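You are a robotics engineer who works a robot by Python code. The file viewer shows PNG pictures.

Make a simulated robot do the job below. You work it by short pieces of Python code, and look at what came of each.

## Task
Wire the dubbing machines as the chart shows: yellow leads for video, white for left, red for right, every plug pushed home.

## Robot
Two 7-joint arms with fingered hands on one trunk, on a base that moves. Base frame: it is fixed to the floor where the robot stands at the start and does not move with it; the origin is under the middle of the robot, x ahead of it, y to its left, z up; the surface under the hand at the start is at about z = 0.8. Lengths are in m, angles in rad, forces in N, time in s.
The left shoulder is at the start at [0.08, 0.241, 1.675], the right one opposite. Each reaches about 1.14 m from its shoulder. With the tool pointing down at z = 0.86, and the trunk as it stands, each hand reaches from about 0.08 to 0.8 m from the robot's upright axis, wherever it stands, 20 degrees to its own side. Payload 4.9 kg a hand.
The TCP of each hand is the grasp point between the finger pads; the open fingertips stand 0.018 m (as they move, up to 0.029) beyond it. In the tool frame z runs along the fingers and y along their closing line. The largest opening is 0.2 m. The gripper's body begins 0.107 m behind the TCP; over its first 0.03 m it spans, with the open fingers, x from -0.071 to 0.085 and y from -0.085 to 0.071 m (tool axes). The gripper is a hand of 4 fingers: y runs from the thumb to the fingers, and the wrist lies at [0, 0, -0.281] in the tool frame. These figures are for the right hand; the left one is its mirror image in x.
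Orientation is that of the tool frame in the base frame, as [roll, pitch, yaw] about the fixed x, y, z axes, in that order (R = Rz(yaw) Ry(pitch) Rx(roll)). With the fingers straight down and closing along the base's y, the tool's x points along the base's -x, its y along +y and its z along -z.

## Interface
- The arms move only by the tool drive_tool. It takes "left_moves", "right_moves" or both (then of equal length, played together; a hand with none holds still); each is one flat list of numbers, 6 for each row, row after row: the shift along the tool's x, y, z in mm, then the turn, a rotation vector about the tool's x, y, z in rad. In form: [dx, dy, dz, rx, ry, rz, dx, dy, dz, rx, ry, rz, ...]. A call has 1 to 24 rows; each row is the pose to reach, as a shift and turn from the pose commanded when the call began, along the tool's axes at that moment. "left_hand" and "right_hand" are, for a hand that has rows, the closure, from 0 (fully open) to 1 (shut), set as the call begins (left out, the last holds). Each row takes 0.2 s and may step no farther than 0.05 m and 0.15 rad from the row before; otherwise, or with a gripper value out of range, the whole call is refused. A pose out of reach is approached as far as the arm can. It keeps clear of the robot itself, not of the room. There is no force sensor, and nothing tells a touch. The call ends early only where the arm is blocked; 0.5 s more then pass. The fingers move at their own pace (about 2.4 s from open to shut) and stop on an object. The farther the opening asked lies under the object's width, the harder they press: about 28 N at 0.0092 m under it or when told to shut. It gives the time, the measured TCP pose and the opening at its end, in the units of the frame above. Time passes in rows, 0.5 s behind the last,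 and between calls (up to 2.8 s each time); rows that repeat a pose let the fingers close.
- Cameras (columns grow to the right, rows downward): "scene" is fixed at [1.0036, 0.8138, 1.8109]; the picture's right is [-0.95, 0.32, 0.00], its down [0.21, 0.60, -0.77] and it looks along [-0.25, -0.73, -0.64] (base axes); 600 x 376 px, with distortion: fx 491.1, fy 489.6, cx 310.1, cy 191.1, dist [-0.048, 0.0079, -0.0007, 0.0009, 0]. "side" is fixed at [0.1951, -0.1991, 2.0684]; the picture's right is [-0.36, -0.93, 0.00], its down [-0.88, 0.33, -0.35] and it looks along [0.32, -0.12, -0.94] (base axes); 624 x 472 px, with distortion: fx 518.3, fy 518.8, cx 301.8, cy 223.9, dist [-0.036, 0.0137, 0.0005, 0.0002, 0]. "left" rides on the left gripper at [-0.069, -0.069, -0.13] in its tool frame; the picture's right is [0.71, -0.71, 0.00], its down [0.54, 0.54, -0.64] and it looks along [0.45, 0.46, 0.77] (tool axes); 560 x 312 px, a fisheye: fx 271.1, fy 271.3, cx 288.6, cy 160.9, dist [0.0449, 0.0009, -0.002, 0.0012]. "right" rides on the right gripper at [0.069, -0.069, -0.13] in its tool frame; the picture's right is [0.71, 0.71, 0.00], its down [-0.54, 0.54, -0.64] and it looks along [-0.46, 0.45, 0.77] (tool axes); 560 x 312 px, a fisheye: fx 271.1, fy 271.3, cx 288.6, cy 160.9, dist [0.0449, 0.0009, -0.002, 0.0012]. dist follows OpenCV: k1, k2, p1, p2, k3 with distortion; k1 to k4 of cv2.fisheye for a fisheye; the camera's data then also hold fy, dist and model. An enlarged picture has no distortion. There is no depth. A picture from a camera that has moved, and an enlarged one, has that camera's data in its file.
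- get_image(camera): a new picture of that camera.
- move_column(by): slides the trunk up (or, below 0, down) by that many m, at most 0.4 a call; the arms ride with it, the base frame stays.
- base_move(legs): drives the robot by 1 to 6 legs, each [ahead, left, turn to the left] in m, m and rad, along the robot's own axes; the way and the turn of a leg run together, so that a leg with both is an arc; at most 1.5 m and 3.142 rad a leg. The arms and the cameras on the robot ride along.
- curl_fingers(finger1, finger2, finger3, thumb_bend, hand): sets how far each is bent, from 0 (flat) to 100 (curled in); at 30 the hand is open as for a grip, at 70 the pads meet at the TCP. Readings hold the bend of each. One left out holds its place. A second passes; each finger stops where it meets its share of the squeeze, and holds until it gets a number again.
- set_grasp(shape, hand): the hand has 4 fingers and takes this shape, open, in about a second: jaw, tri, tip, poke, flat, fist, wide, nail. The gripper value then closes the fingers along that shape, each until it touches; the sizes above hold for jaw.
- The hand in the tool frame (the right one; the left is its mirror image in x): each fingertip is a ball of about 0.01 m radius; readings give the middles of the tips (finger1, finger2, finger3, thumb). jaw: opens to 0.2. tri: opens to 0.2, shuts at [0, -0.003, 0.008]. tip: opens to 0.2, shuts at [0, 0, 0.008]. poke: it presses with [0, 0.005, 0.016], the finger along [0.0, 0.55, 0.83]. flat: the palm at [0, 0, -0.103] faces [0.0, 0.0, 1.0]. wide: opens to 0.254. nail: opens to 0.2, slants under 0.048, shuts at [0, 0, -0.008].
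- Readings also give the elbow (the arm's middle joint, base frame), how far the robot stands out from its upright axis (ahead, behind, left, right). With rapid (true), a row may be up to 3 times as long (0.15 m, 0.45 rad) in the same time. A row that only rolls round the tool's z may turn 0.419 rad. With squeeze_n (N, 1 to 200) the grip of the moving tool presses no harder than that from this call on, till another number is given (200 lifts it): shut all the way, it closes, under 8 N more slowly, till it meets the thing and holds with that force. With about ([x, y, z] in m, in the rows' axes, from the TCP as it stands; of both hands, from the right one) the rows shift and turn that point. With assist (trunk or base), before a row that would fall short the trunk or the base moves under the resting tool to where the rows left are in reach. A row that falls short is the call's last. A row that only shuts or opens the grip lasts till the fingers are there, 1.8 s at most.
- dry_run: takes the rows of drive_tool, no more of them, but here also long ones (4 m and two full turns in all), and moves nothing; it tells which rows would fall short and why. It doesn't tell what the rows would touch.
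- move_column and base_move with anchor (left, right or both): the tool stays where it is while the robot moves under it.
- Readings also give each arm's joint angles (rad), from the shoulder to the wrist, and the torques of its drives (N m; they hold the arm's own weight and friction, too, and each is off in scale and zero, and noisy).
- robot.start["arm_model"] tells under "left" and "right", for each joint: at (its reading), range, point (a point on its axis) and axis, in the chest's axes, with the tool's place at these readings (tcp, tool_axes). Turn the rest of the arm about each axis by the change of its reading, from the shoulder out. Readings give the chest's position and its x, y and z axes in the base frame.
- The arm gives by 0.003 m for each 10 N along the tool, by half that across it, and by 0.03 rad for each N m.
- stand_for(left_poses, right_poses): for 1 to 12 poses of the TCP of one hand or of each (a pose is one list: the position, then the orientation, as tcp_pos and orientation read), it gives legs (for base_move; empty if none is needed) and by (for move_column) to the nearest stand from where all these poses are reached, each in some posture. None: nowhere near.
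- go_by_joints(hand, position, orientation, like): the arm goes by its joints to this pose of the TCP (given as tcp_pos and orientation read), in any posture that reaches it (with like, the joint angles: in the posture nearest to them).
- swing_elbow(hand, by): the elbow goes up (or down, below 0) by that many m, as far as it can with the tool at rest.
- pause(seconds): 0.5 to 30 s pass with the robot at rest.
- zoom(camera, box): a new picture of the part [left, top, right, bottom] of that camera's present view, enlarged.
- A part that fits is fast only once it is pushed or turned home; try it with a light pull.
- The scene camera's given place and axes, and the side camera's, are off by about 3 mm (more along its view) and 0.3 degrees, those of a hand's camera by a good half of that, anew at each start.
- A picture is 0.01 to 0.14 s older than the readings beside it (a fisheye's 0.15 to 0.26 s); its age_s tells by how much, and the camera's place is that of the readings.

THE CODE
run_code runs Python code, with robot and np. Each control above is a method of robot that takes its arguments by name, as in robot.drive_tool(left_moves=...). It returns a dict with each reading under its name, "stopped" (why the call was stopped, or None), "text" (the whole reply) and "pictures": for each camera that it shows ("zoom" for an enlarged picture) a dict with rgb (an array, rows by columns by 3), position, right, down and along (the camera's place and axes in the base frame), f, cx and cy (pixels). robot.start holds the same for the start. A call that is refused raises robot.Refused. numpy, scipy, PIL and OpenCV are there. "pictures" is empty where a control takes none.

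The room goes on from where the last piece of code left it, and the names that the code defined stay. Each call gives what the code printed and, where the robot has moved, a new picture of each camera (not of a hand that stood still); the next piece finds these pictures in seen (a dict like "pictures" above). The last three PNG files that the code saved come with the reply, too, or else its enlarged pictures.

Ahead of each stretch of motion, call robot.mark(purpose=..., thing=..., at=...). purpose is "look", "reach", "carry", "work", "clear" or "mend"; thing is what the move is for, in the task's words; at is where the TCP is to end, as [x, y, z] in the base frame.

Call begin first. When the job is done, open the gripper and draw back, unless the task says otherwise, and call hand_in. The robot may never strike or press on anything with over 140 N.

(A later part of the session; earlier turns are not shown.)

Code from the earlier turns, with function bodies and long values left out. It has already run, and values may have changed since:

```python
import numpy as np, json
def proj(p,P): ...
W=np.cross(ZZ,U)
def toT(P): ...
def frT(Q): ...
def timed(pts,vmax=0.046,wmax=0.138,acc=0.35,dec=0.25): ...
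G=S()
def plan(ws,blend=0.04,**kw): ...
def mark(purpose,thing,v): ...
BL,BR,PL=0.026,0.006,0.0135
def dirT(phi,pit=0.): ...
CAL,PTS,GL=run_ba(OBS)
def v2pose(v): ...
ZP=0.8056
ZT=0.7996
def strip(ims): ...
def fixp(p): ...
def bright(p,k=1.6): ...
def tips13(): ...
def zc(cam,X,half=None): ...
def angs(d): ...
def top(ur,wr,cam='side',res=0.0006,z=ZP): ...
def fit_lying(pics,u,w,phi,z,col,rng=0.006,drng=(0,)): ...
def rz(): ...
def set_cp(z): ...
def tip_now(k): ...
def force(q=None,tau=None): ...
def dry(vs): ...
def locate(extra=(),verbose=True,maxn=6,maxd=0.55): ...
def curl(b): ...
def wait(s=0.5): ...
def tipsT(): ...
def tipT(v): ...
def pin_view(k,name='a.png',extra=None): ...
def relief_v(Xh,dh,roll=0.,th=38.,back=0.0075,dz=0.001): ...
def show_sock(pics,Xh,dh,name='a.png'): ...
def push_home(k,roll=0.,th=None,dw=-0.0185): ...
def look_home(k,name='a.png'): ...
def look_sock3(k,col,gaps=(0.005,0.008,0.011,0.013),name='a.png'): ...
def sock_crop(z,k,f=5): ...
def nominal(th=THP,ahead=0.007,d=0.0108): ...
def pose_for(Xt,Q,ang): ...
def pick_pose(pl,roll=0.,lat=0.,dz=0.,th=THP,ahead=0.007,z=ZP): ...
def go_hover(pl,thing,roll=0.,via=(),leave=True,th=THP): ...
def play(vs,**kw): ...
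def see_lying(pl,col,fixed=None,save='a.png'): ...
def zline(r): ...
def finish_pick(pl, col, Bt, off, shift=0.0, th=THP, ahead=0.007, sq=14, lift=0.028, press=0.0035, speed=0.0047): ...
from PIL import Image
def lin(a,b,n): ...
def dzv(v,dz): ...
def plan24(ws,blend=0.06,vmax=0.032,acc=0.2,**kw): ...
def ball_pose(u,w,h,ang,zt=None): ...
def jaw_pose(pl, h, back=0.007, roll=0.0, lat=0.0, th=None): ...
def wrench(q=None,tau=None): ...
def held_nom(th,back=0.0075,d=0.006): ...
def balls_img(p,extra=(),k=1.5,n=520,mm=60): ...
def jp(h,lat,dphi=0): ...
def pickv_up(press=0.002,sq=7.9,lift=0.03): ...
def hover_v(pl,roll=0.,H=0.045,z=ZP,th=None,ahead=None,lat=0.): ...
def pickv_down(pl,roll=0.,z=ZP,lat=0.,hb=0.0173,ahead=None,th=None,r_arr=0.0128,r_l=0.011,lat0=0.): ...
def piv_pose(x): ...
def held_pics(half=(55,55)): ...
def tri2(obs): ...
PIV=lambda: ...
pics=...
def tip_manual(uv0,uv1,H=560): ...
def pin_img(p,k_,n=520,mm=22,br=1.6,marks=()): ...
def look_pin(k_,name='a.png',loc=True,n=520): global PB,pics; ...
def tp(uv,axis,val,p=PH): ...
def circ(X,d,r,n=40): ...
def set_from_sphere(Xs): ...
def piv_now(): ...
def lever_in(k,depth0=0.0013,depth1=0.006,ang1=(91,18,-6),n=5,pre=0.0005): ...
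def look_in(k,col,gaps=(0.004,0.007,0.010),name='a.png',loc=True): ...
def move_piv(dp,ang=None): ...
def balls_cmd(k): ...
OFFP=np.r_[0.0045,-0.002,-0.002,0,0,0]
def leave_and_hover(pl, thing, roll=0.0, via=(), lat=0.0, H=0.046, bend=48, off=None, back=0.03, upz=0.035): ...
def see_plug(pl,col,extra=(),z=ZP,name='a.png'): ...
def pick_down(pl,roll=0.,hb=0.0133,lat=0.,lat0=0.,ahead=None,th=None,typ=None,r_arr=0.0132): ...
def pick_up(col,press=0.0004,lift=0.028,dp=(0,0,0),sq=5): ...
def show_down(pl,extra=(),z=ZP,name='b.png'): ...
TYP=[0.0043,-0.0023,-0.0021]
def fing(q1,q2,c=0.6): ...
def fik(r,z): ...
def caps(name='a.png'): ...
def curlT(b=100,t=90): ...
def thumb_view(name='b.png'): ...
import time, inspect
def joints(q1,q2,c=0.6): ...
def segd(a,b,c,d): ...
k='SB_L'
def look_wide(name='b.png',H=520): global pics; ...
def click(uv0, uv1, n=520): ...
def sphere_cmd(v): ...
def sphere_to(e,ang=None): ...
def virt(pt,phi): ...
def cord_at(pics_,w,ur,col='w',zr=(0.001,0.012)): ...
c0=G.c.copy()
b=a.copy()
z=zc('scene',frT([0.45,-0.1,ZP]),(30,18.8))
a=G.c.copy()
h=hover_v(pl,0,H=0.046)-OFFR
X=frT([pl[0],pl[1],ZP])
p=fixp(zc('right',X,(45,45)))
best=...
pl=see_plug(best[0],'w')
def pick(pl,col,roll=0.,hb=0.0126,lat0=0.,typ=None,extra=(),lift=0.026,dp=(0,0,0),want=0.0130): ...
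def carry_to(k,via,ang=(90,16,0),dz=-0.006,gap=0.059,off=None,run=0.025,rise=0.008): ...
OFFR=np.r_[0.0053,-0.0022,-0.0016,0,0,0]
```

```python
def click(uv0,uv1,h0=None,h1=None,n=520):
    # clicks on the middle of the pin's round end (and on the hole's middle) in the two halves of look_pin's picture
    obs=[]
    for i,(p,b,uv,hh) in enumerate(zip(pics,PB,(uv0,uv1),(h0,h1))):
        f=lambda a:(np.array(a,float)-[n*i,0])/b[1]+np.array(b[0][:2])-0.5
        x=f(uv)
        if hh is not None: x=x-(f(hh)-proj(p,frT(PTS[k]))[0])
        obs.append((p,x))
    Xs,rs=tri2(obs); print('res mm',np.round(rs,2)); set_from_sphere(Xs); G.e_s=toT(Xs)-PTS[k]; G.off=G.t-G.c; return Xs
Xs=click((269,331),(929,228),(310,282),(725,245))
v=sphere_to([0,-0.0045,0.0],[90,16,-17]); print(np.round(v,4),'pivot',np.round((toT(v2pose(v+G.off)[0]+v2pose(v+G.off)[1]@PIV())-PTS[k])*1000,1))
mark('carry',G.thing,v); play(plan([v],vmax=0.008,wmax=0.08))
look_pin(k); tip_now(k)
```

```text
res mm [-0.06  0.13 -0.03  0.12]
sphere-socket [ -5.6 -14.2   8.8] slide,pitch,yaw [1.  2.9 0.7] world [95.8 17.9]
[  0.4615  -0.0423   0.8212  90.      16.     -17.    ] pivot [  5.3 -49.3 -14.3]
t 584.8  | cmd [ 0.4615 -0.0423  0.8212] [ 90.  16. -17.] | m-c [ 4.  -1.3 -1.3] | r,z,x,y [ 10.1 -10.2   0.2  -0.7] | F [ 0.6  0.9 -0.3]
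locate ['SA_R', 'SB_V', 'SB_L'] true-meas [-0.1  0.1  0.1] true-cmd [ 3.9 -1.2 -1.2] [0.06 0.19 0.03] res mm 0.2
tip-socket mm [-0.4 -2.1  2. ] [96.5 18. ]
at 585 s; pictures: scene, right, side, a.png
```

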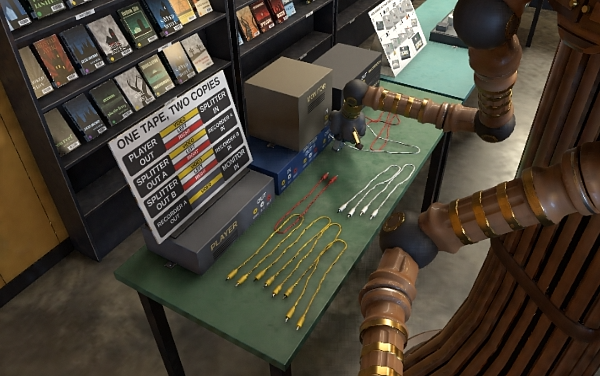

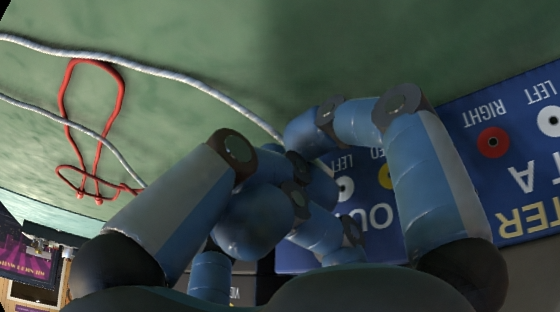

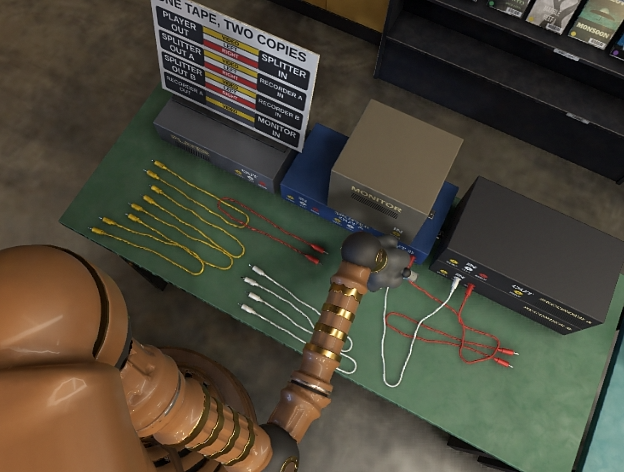

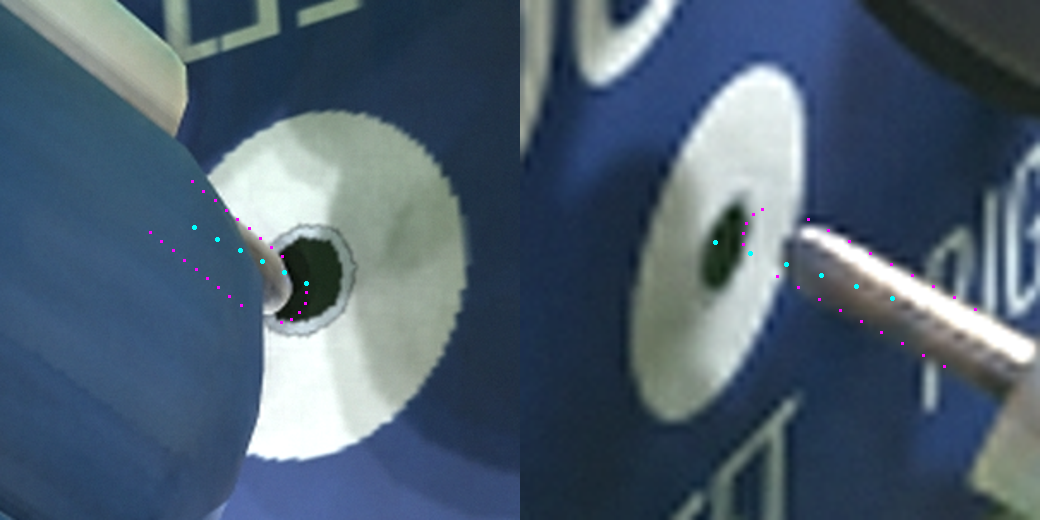

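```python
Xs=click((262,286),(815,254),(306,279),(725,245))
def ease_in(depth=0.0003,dzz=-0.0003):
    e=G.e_s; a=G.c.copy(); a[:3]+=[-e[0],max(0,-e[1]-0.003),-e[2]+dzz-0.0005]; b=G.c.copy(); b[:3]+=[-e[0],-e[1]+depth,-e[2]+dzz]
    mark('carry',G.thing,b); play([(G.c+a)/2,a,(a+b)/2,b])
ease_in(0.0005)
look_pin(k); tip_now(k)
```

```text
res mm [ 0.08 -0.15  0.05 -0.14]
sphere-socket [-1.  -5.6  2.1] slide,pitch,yaw [-0.7  4.6  1.4] world [97.9 19.4]
t 586.0  | cmd [ 0.4625 -0.0362  0.8188] [ 90.  16. -17.] | m-c [ 4.5 -2.  -1.9] | r,z,x,y [10.4 -9.8  0.8 -0.8] | F [1.1 3.1 0.1]
locate ['SA_R', 'SB_V', 'SB_L'] true-meas [ 0.6 -0.7  0.1] true-cmd [ 5.1 -2.7 -1.9] [-0.11  0.31 -0.01] res mm 0.38
tip-socket mm [ 1.1  0.5 -0.3] [97.7 19.5]
at 586 s; pictures: scene, right, side, a.png
```

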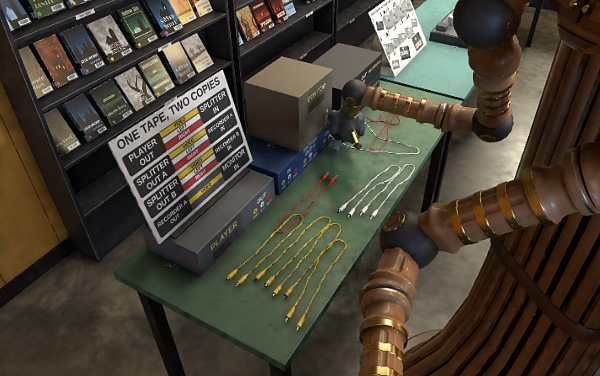

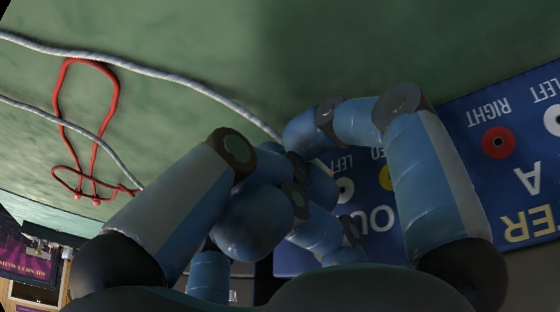

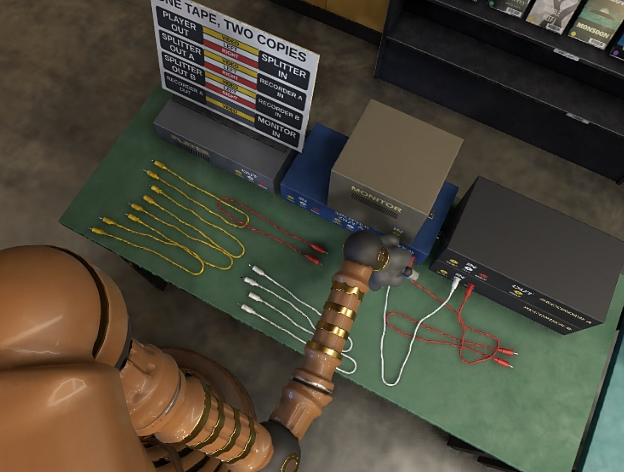

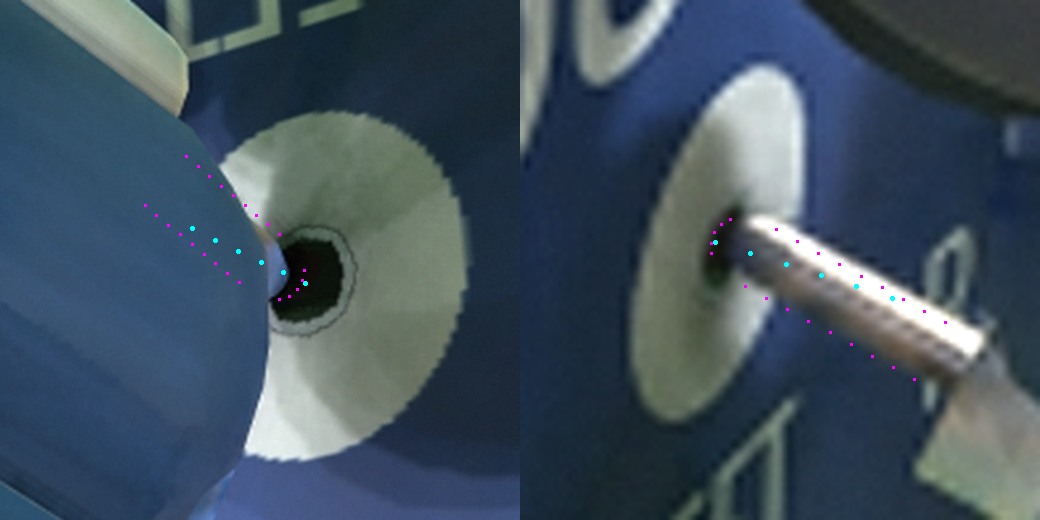

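```python
Xs=click((259,268),(757,243),(306,279),(725,245)); print(G.r['right_fingertips'],np.round(piv_now()*1000,1))
S=frT(PTS[k]); z=zc('side',S-W*0.03,(26,19.7)); z2=zc('scene',S-W*0.03,(22,13.8))
strip([Image.fromarray(bright(q,1.8)['rgb']).resize((int(q['rgb'].shape[1]*480/q['rgb'].shape[0]),480),Image.LANCZOS) for q in (z,z2)]).save('b.png')
for p in pics:
    d=toT(S)-toT(np.array(p['position'])); print(np.round(d/np.linalg.norm(d),2))
```

```text
res mm [ 0.01 -0.02  0.01 -0.02]
sphere-socket [ 2.3 -0.6 -1. ] slide,pitch,yaw [-0.5  3.9  0.3] world [96.3 19.2]
[[0.0112, 0.0001, -0.0095], [0.0003, -0.0208, -0.0728], [-0.0095, -0.0018, -0.01], [-0.001, 0.0249, -0.0282]] [  7.1 -43.7 -16.1]
[ 0.49  0.8  -0.34]
[ 0.74  0.38 -0.55]
at 586 s; pictures: b.png
```

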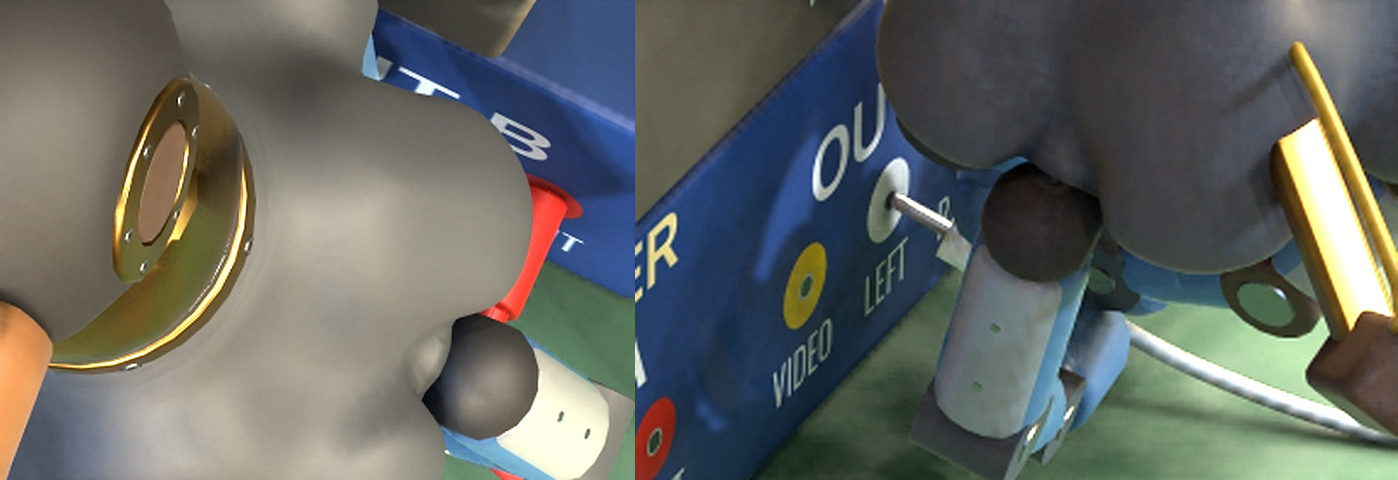

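```python
Xs=frT(PTS[k]+np.array([0.0016,-0.0013,-0.0004])); set_from_sphere(Xs); G.off=G.t-G.c; G.off[1]+=0.0006
v=sphere_to([0,-0.0032,0.0],[86,15,-17]); a=G.c.copy(); a[1]-=0.002
play([a,(a+v)/2,v]); print(G.r['right_fingertips'])
look_pin(k); tip_now(k)
```

```text
sphere-socket [ 1.6 -1.3 -0.4] slide,pitch,yaw [-0.8  5.2  0.9] world [97.4 20.2]
t 587.1  | cmd [ 0.4577 -0.0394  0.8199] [ 86.  15. -17.] | m-c [ 4.3 -1.1 -1.8] | r,z,x,y [ 10.1 -10.    0.1  -0.2] | F [ 0.7  0.2 -0.9]
[[0.0102, -0.0001, -0.0103], [0.0003, -0.0208, -0.0728], [-0.0101, -0.0002, -0.0097], [-0.001, 0.0249, -0.0282]]
locate ['SA_R', 'SB_V', 'SB_L'] true-meas [-0.1  0.2 -0.4] true-cmd [ 4.2 -0.8 -2.2] [ 0.05  0.1  -0.03] res mm 0.19
tip-socket mm [-1.1 -0.4  0. ] [93.2 19.1]
at 587 s; pictures: scene, right, side, a.png
```

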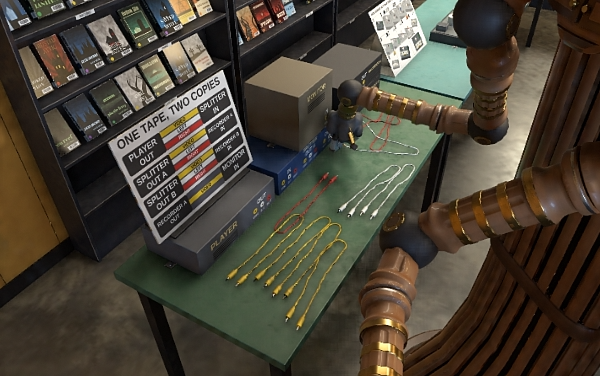

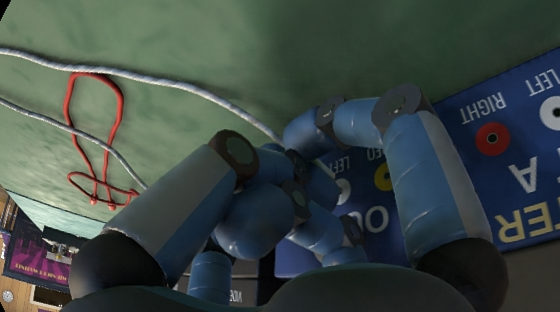

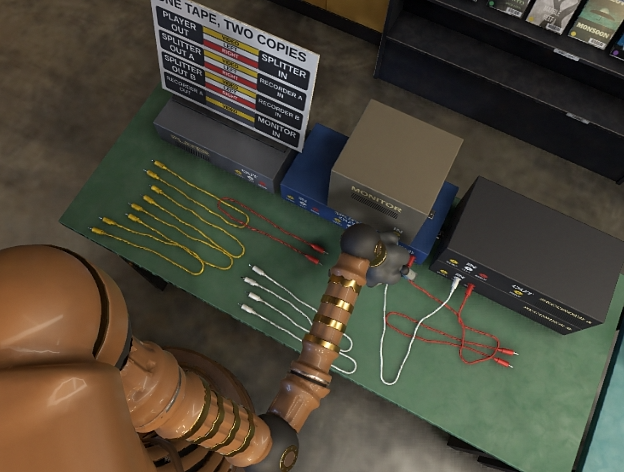

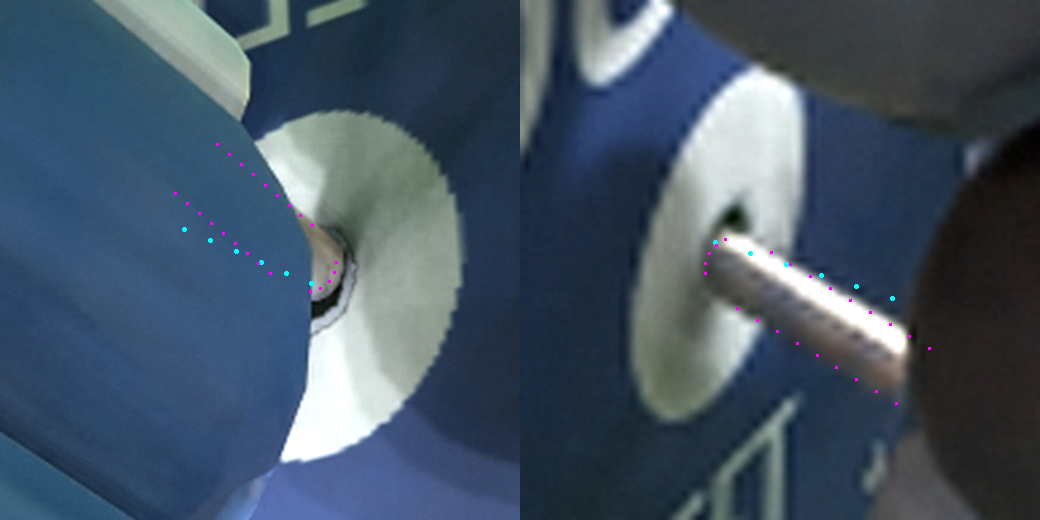

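```python
Xs=click((314,272),(732,260),(310,279),(725,245)); e=G.e_s
if np.hypot(e[0],e[2])<0.0015:
    a=G.c.copy(); a[:3]+=[-e[0]*0.8,0.0002,-e[2]*0.8]; b=a.copy(); b[1]=G.c[1]-e[1]+0.0012
    mark('carry',G.thing,b); play([a,(a+b)/2,b]); look_pin(k); tip_now(k)
```

```text
res mm [ 0.04 -0.06  0.02 -0.06]
sphere-socket [-1.  -1.   0.1] slide,pitch,yaw [0.2 5.5 0.8] world [93.2 19.4]
t 587.9  | cmd [ 0.4586 -0.0372  0.8198] [ 86.  15. -17.] | m-c [ 4.5 -1.1 -2.3] | r,z,x,y [ 10.1 -10.    0.1  -0.2] | F [ 0.6  0.8 -0. ]
locate ['SA_R', 'SB_V', 'SB_L'] true-meas [ 0.1 -1.3  0.2] true-cmd [ 4.6 -2.5 -2.1] [ 0.06  0.11 -0.03] res mm 0.5
tip-socket mm [0.1 1.1 0.7] [93.2 19.4]
at 588 s; pictures: scene, side, a.png
```

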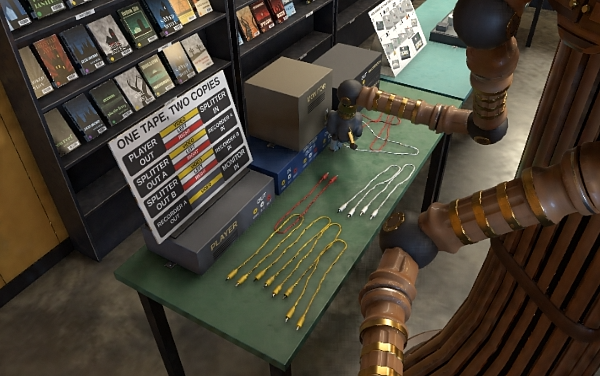

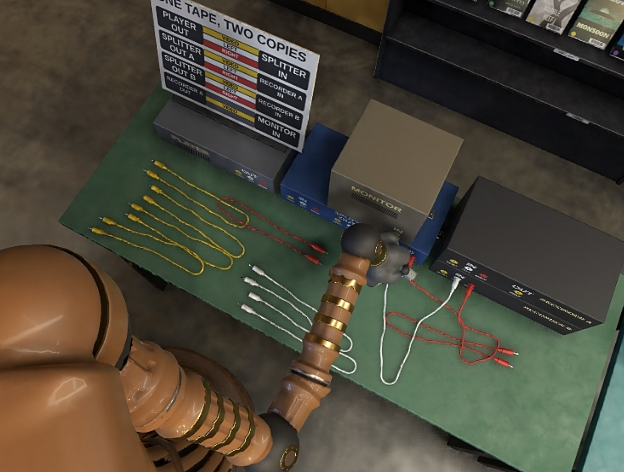

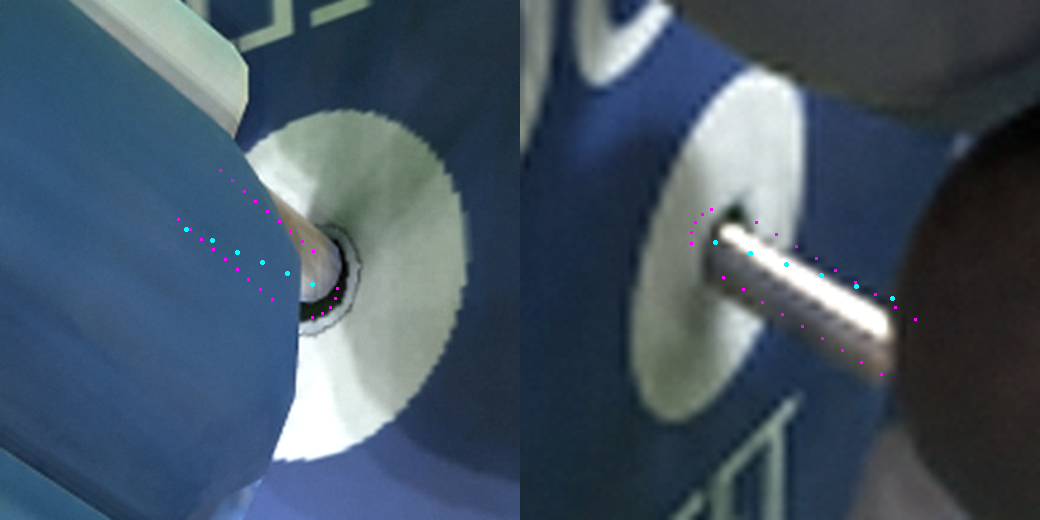

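```python
a=G.c.copy(); a[:3]+=[0.0002,0.0011,0.0008]; play([a]); locate()
lever_in(k,depth0=0.0015,depth1=0.0065,ang1=(88,18,-14))
print(G.r['right_fingertips']); Xh,dh=look_in(k,'w',gaps=(0.005,0.008,0.011))
```

```text
t 588.5  | cmd [ 0.4588 -0.0361  0.8206] [ 86.  15. -17.] | m-c [ 3.6 -0.6 -2.8] | r,z,x,y [ 9.8 -9.9  0.3 -1.2] | F [0.  1.6 0.7]
locate ['SA_R', 'SB_V', 'SB_L'] true-meas [ 1.4 -1.  -0.5] true-cmd [ 5.  -1.6 -3.4] [ 0.06  0.1  -0.04] res mm 0.36
pivot [  3.3 -42.4 -15.8] L 46.8
t 590.2  | cmd [ 0.4553 -0.0338  0.8369] [ 88.  18. -14.] | m-c [ 4.3 -2.4 -1.3] | r,z,x,y [11.2 -8.7  0.2 -0.6] | F [ 0.3  2.9 -0.6]
[[0.0114, -0.0008, -0.0092], [-0.0002, -0.021, -0.0738], [-0.011, -0.0005, -0.0082], [0.0007, 0.0243, -0.0279]]
locate ['SA_R', 'SA_L', 'SB_V', 'SB_L'] true-meas [ 0.5  0.1 -0.1] true-cmd [ 4.7 -2.3 -1.4] [ 0.16 -0.03 -0.16] res mm 0.2
gap mm 10.9 pitch -4.4 yaw -1.4 score 0.10
relief [ -1.1 -42.7   3.3] pivot [ -0.3 -41.    2.4] balls [ -1.8 -43.4   7.7]
at 590 s; pictures: scene, right, side, a.png
```

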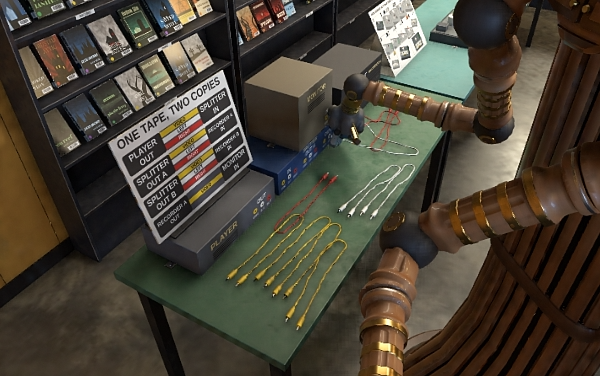

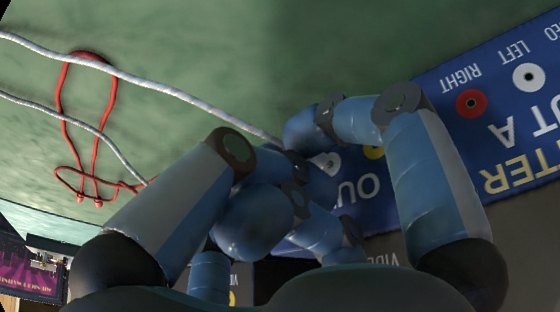

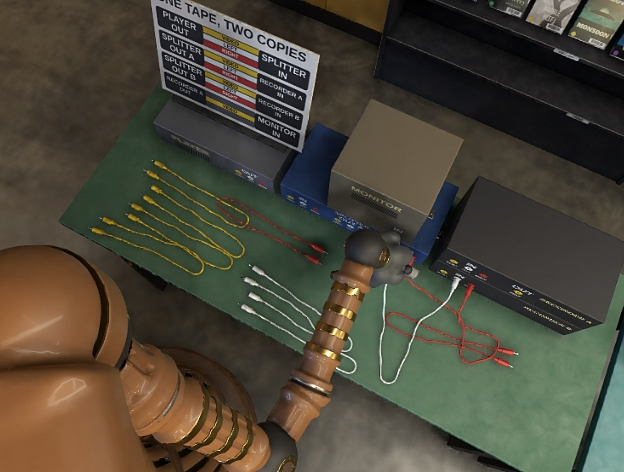

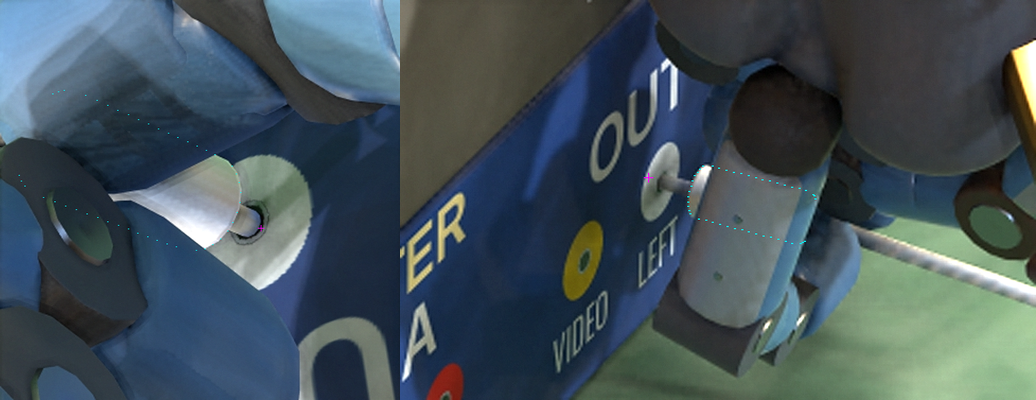

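```python
def lift_off(k,col,roll,th=32.):
    set_cp(0.008); off=G.t-G.c; locate(verbose=False); off=G.t-G.c; off[3:]=0; G.off=off
    dh=dirT(90,8); Xh=frT(PTS[k])-dh*(BL/2+0.0107)
    rv=relief_v(Xh,dh,roll,th=th-8,back=0.0075,dz=0.); h=rv-off; h[2]+=0.023; h[1]-=0.003; h[4]=th
    up=dzv(G.c,0.008); G.roll=roll
    mark('reach',G.thing+', grip for the push',rv-off)
    play(plan([up,h],blend=0.006,vmax=0.012,wmax=0.1),squeeze_n=200); curl(65.5); print(G.r['right_fingertips'])
    return look_sock3(k,col,gaps=(0.009,0.011))
Xh,dh=lift_off(k,'w',-14)
```

```text
t 592.2  | cmd [ 0.4548 -0.0405  0.8538] [ 90.  32. -14.] | m-c [ 3.7 -0.9 -0.6] | r,z,x,y [ 8.8 -9.8 -0.2 -0.8] | F [ 0.  -0.1 -0.4]
curl 65.5 t 593.5  | cmd [ 0.4548 -0.0405  0.8538] [ 90.  32. -14.] | m-c [ 3.8 -1.  -0.5] | r,z,x,y [17.6  4.   0.  -0.3] | F [ 0.3 -0.1  0.1]
[[0.0176, -0.0002, 0.0045], [0.0002, -0.0239, -0.0709], [-0.0176, -0.0004, 0.0036], [0.0, 0.0243, -0.027]]
locate ['M_V', 'SA_R', 'SA_L', 'SA_V', 'RA_V'] true-meas [ 0.9 -0.  -0.9] true-cmd [ 4.6 -1.1 -1.4] [-0.02 -0.12 -0.24] res mm 0.04
gap mm 10.8 pitch 7.0 yaw 2.7 score 0.26
relief in tool [  3.4 -10.3  27.6] tips [-0.0009 -0.0479  0.0199]
at 593 s; pictures: scene, right, side, a.png
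```

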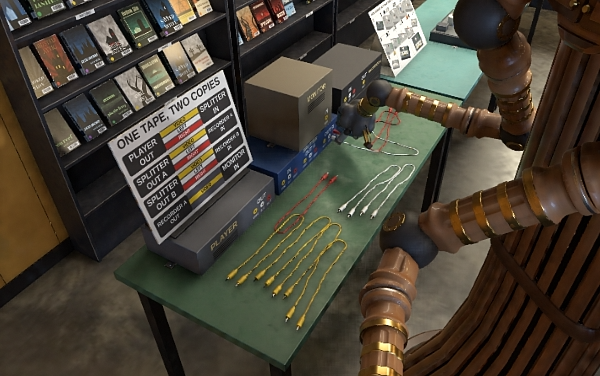

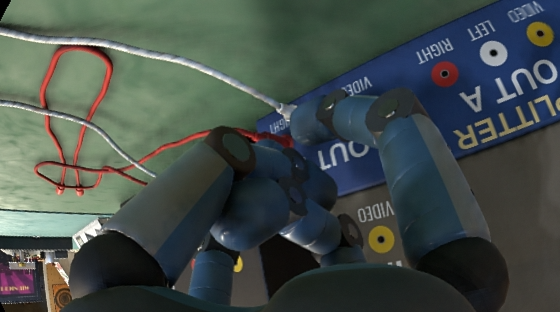

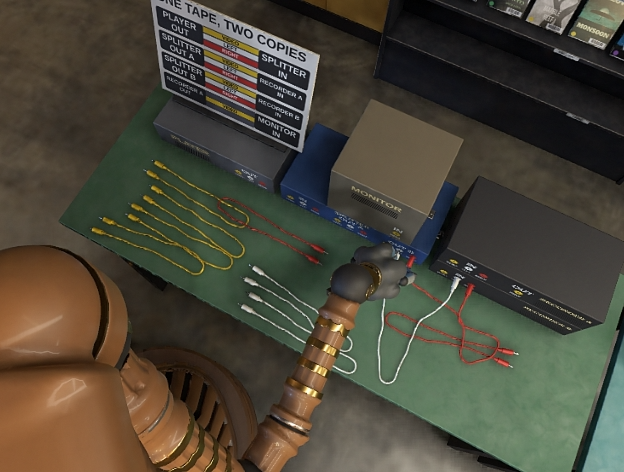

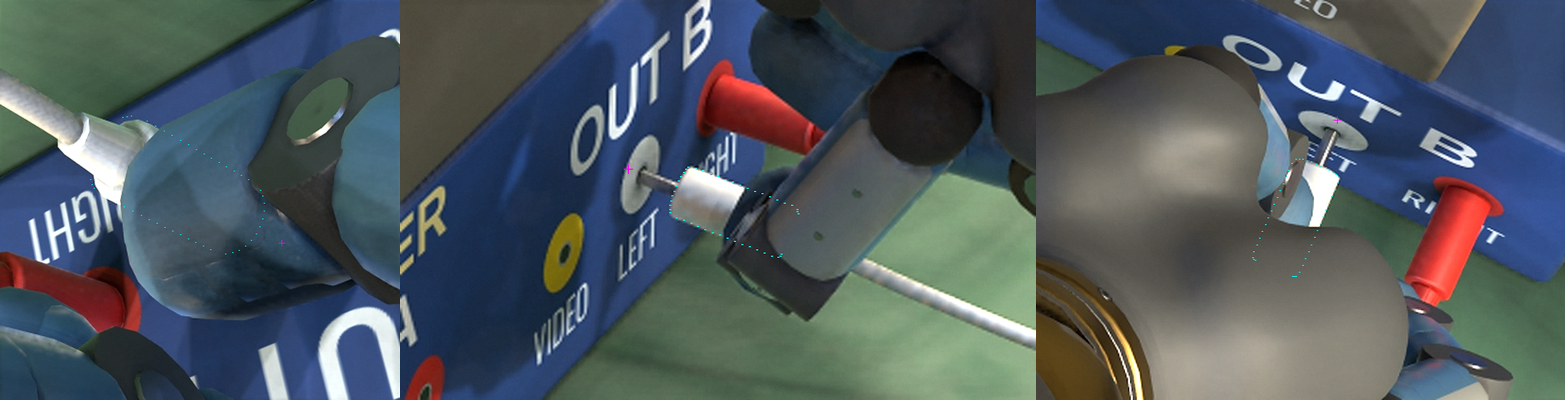

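```python
def grip_push(k,col,Xh,dh,roll,th=35.,over=0.0186,upto=None):
    off=G.t-G.c; off[3:]=0; G.off=off
    rv=relief_v(Xh,dh,roll,th=th-angs(dh)[1]+2,back=0.0072,dz=-0.0005); v=rv-off; print('grip at',np.round((rv[:3]-PTS[k])*1000,1))
    mark('reach',G.thing+', grip for the push',v); play(plan([dzv(v,0.008),v],blend=0.005,vmax=0.01))
    locate(); e=rv[:3]-G.t[:3]; print('miss',np.round(e*1000,1))
    if np.abs(e).max()>0.0012: v=G.c.copy(); v[:3]+=e*0.7; play([v]); locate()
    G.off=np.r_[0.5*((G.t-G.c)[:3]+off[:3]),0,0,0]
    curl(70); curl(100); print(tips13())
    at=lambda w,z:np.r_[PTS[k]+[-0.0002,w,z],90,th,roll]-G.off
    w0=(rv[:3]-PTS[k])[1]; a=at(w0+0.001,0.0); b=at(-0.037,0.0004); c=at(-0.0305,0.0011); d=at(-0.0235,0.0027); e=at(-over,0.003); G.atp=at
    mark('work',G.thing+', push home',e)
    play(lin(G.c,a,2)+lin(a,b,2)+lin(b,c,2)); print(tips13())
    if force()[1]>16: print('STOP'); look_home(k); return False
    play(lin(c,d,2)+lin(d,e,2)); print(tips13())
    look_home(k); print('balls',np.round((np.mean(tipsT(),0)+[0,0,ZT]-PTS[k])*1000,1)); return True
grip_push(k,'w',Xh,dh,-14)
```

```text
grip at [  2.1 -43.6  -5.9]
t 594.9  | cmd [ 0.457  -0.0385  0.8311] [ 92.7  37.  -14. ] | m-c [ 4.3 -0.  -0.7] | r,z,x,y [21.6  7.8 -0.2 -0.2] | F [ 0.4 -0.2  0.3]
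locate ['SA_R', 'M_V', 'SA_L', 'SB_L', 'SA_V', 'RA_V'] true-meas [ 0.3 -0.6  1.3] true-cmd [ 4.5 -0.6  0.6] [0.04 0.17 0.04] res mm 0.15
miss [ 0.1 -0.4 -2. ]
t 595.5  | cmd [ 0.457  -0.0388  0.8297] [ 92.7  37.  -14. ] | m-c [ 4.6 -0.7 -0.8] | r,z,x,y [21.6  7.9 -0.3  0.5] | F [ 0.  -1.2  0. ]
locate ['SA_R', 'M_V', 'SA_L', 'SB_L', 'RA_V'] true-meas [ 0.3 -0.3 -0.7] true-cmd [ 4.9 -0.9 -1.5] [0.03 0.15 0.01] res mm 0.13
curl 70 t 596.8  | cmd [ 0.457  -0.0388  0.8297] [ 92.7  37.  -14. ] | m-c [ 4.3 -1.5 -1.7] | r,z,x,y [10.8  9.8  1.6  0.2] | F [-0.1  1.5  0.3]
curl 100 t 597.7  | cmd [ 0.457  -0.0388  0.8297] [ 92.7  37.  -14. ] | m-c [ 4.3 -0.1 -2.1] | r,z,x,y [10.1  8.1 -0.1 -0.1] | F [-0.   0.4  0.6]
([0.01, -0.0004, 0.0079], [-0.0102, 0.0003, 0.0083])
t 599.4  | cmd [ 0.4546 -0.0255  0.8381] [ 90.  35. -14.] | m-c [ 5.  -4.3 -1.4] | r,z,x,y [ 9.9  8.1 -1.3 -3.8] | F [0.1 9.4 0.8]
([0.0086, -0.0037, 0.0072], [-0.0111, -0.004, 0.009])
t 600.7  | cmd [ 0.4546 -0.0136  0.84  ] [ 90.  35. -14.] | m-c [ 5.2 -6.7 -2.2] | r,z,x,y [ 9.3  8.1 -0.9 -7.4] | F [ 1.7 16.2  3. ]
([0.0084, -0.0077, 0.0079], [-0.0102, -0.0071, 0.0083])
locate ['SA_R', 'M_V', 'SA_L', 'SB_L', 'RA_R'] true-meas [ 0.1 -0.6  0.2] true-cmd [ 5.3 -7.3 -2.1] [-0.17 -0.42 -0.14] res mm 0.21
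balls [  2.3 -30.9  -1.6]
at 601 s; pictures: scene, right, side, a.png
```

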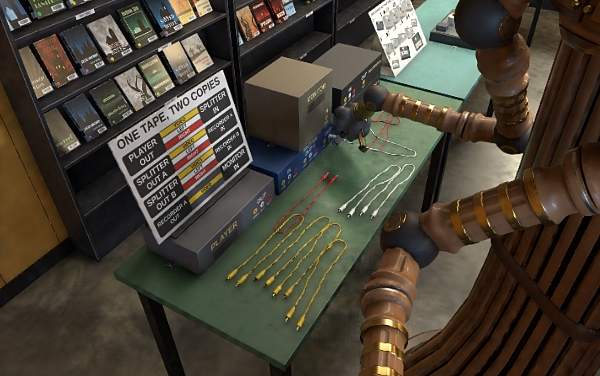

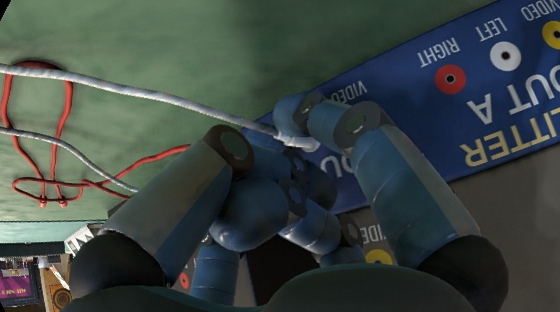

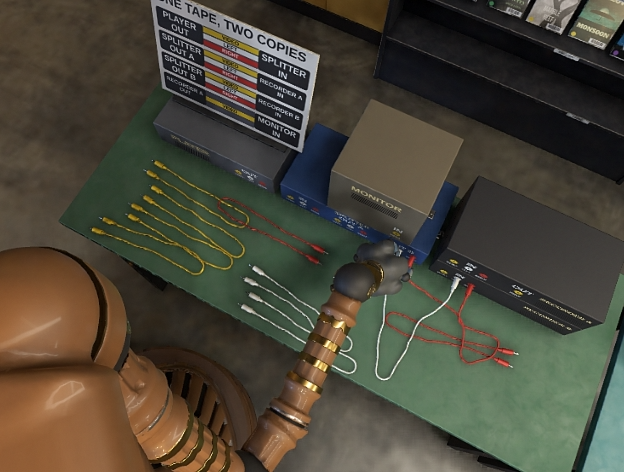

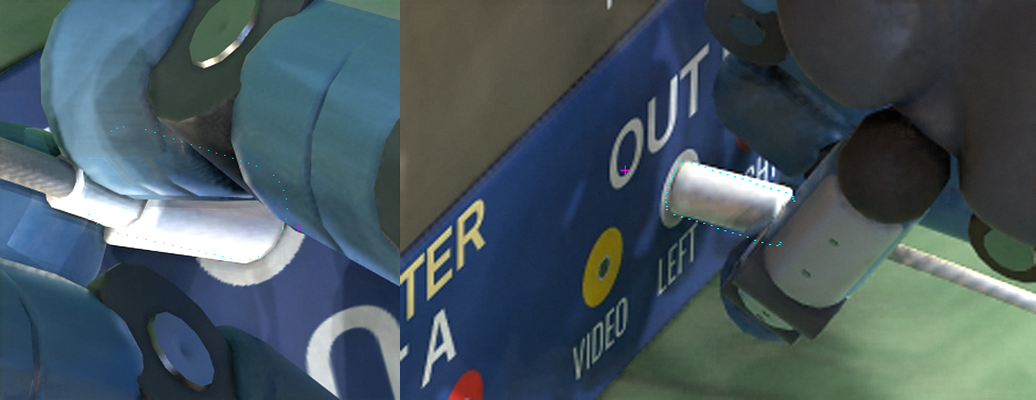

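```python
def pull_test(k,back=0.0185,down=0.0036):
    c0=G.c.copy(); a=c0.copy(); a[1]-=back; a[2]-=down
    mark('work',G.thing+', light pull',a); play(lin(c0,a,4)); print(tips13())
    S=frT(PTS[k]); locate(); p=fixp(zc('right',S-W*0.01,(25,25))); z=zc('scene',S-W*0.008,(10,6.27))
    show_sock([p,z],S-W*BL/2,W,'a.png'); return p,z
p,z=pull_test(k)
Image.fromarray(bright(z,1.5)['rgb']).resize((900,564),Image.LANCZOS).save('c.png')
top((-0.32,0.42),(-0.34,0.02),res=0.0007).save('b.png')
```

```text
t 601.9  | cmd [ 0.4546 -0.0321  0.8364] [ 90.  35. -14.] | m-c [ 3.7  2.  -2.1] | r,z,x,y [10.2  8.2 -1.   1.1] | F [-1.2 -5.   3.6]
([0.0093, 0.0011, 0.0077], [-0.0112, 0.0011, 0.0086])
locate ['SA_R', 'M_V', 'SA_L', 'SB_L', 'RA_R'] true-meas [ 0.4 -0.8  0. ] true-cmd [ 4.2  1.2 -2.1] [-0.08  0.17 -0.1 ] res mm 0.23
at 602 s; pictures: scene, right, side, a.png, c.png, b.png
```

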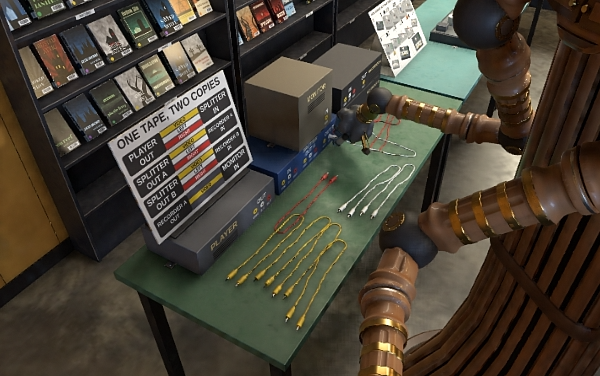

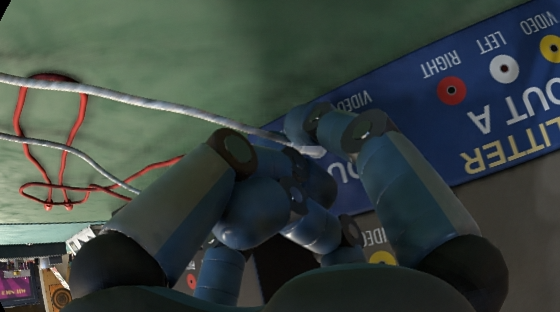

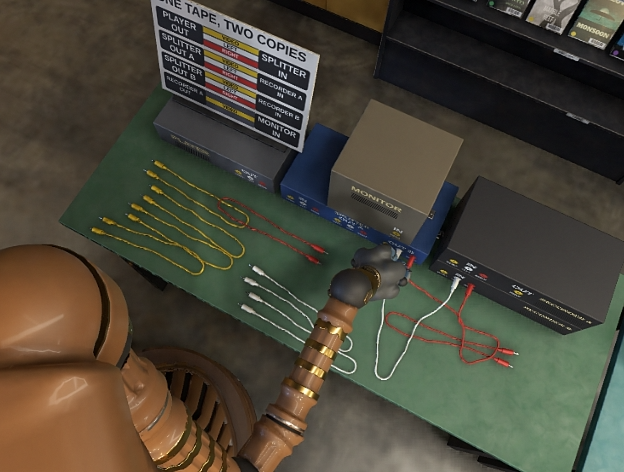

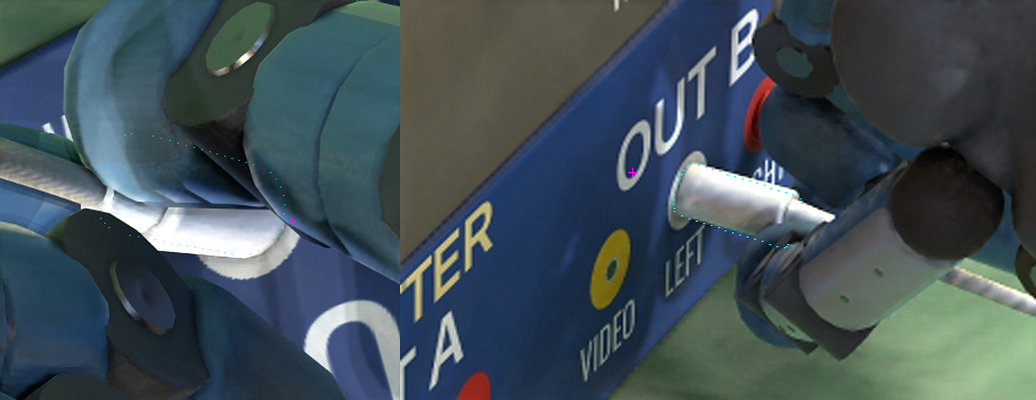

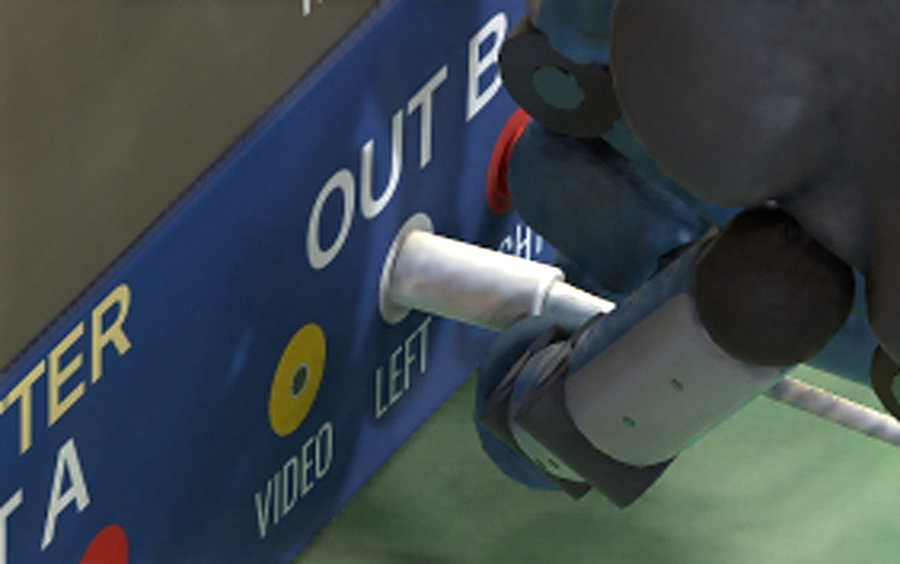

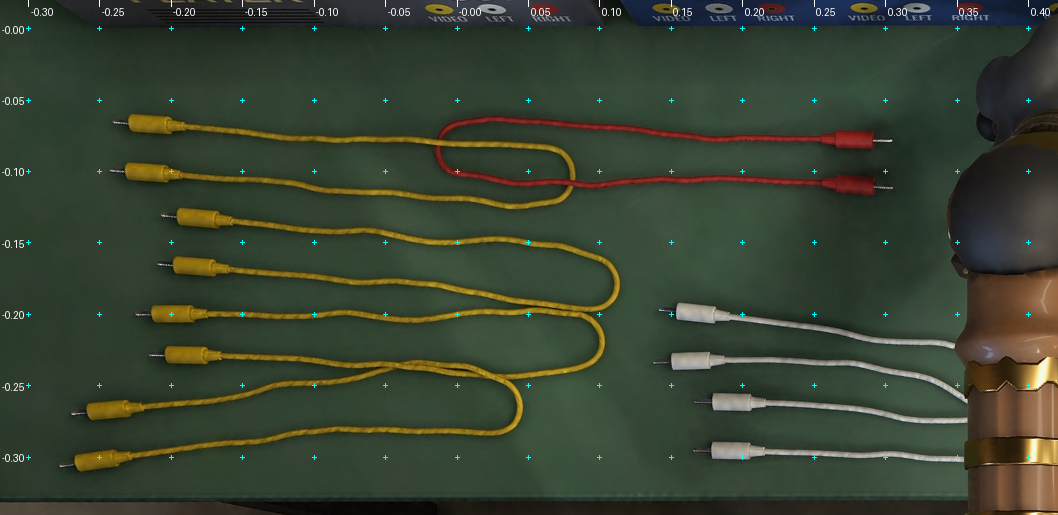

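```python
G.used.add('SB_L')
def leave_and_hover(pl,thing,roll=0.,via=(),lat=0.,H=0.046,bend=46,off=None,back=0.03,upz=0.035,rel=(0,0.002,0)):
    # let go of the seated plug, draw back, go to the next lying plug
    off=OFFP if off is None else off
    up=G.c.copy(); up[:3]+=[0,-back,upz]
    mark('clear',G.thing,up)
    v=G.c.copy(); v[:3]+=rel; play([v],squeeze_n=4); curl(bend)
    play(plan([up]))
    set_cp(0.); G.thing=thing
    h=hover_v(pl,roll,H=H,lat=lat)-off
    vs=plan24([np.array(x,float) for x in via]+[h],blend=0.08,vmax=0.046,acc=0.35); print(len(vs),'rows')
    if not dry(vs[:24]): return False
    mark('reach',thing,h); play(vs,squeeze_n=200)
    if rz()[0]<0.11-0.0025*(bend-30)-0.003: wait(0.5)
    return True
print(np.round(toT(np.array(G.r['left_tcp_pos'])),3),np.round(toT(np.array(G.r['left_elbow'])),3))
Y2f=np.array([-0.181,-0.132,175.]); Y2n=np.array([-0.1835,-0.166,175.]); Y1f=np.array([-0.2145,-0.0667,176.]); Y1n=np.array([-0.2169,-0.1003,176.])
Y3f=np.array([-0.198,-0.199,180.]); Y3n=np.array([-0.189,-0.228,179.]); Y4f=np.array([-0.2436,-0.2666,185.]); Y4n=np.array([-0.252,-0.302,188.])
pl=Y2f.copy()
if leave_and_hover(pl,'yellow lead, first plug',via=[[0.34,-0.15,0.90,112,15,-3],[0.0,-0.155,0.885,165,3,0]],rel=(0.0005,0.003,-0.0015)):
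    print(G.r['right_fingertips'],G.r['right_joint angles'])
    pl=see_plug(pl,'y',extra=[(*Y2n,'y'),(*Y3f,'y'),(*Y3n,'y')])
S=frT(PTS['SB_L']); z=zc('scene',S-W*0.012+frT([0.018,0,0])-frT([0,0,0]),(14,8.8)); sd=zc('side',S-W*0.015+frT([0.018,0,0])-frT([0,0,0]),(20,15))
strip([Image.fromarray(bright(q,1.6)['rgb']).resize((int(q['rgb'].shape[1]*450/q['rgb'].shape[0]),450),Image.LANCZOS) for q in (z,sd)]).save('b.png')
```

```text
[-0.618 -0.627  0.889] [-0.22  -0.518  1.172]
t 602.6  | cmd [ 0.4551 -0.0291  0.8349] [ 90.  35. -14.] | m-c [ 3.5 -0.5 -1.1] | r,z,x,y [10.9  8.5 -1.   0.4] | F [ 0.8 -0.2 -0.5]
curl 46 t 603.9  | cmd [ 0.4551 -0.0291  0.8349] [ 90.  35. -14.] | m-c [ 4.  -0.3 -1.3] | r,z,x,y [16.2  8.  -0.8  0.4] | F [ 0.3 -0.   0.2]
t 605.2  | cmd [ 0.4546 -0.0621  0.8714] [ 90.  35. -14.] | m-c [ 3.5 -1.8 -0.8] | r,z,x,y [21.   8.5 -0.8  0.2] | F [ 0.2 -0.2 -0.1]
18 rows
every row is in reach
t 609.3  | cmd [-0.1651 -0.1318  0.8383] [175.   2.   0.] | m-c [ 5.2 -0.7 -1.1] | r,z,x,y [69.2  9.   0.2  0.2] | F [-0.1  0.3 -0.5]
[[0.0694, 0.0005, 0.0085], [0.0006, -0.0247, -0.0716], [-0.0691, -0.0002, 0.0095], [0.0003, 0.0235, -0.0237]] [-1.726, -0.468, 1.513, 1.864, 0.485, -1.77, -0.297]
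locate ['P_V', 'plug', 'plug'] true-meas [-0.3 -2.2 -0.6] true-cmd [ 4.9 -2.9 -1.7] [ 0.35 -0.12 -0.21] res mm 0.27
hand cam [ -0.1807  -0.132  174.8472] 0.75 vs given [ 0.3 -0.  -0.2]
two cams [-0.1807 -0.132   0.8051] [175.4   2. ] [(np.float32(0.71), np.float32(0.6)), (np.float32(0.53), np.float32(0.06))]
at 609 s; pictures: scene, right, side, a.png, b.png
```

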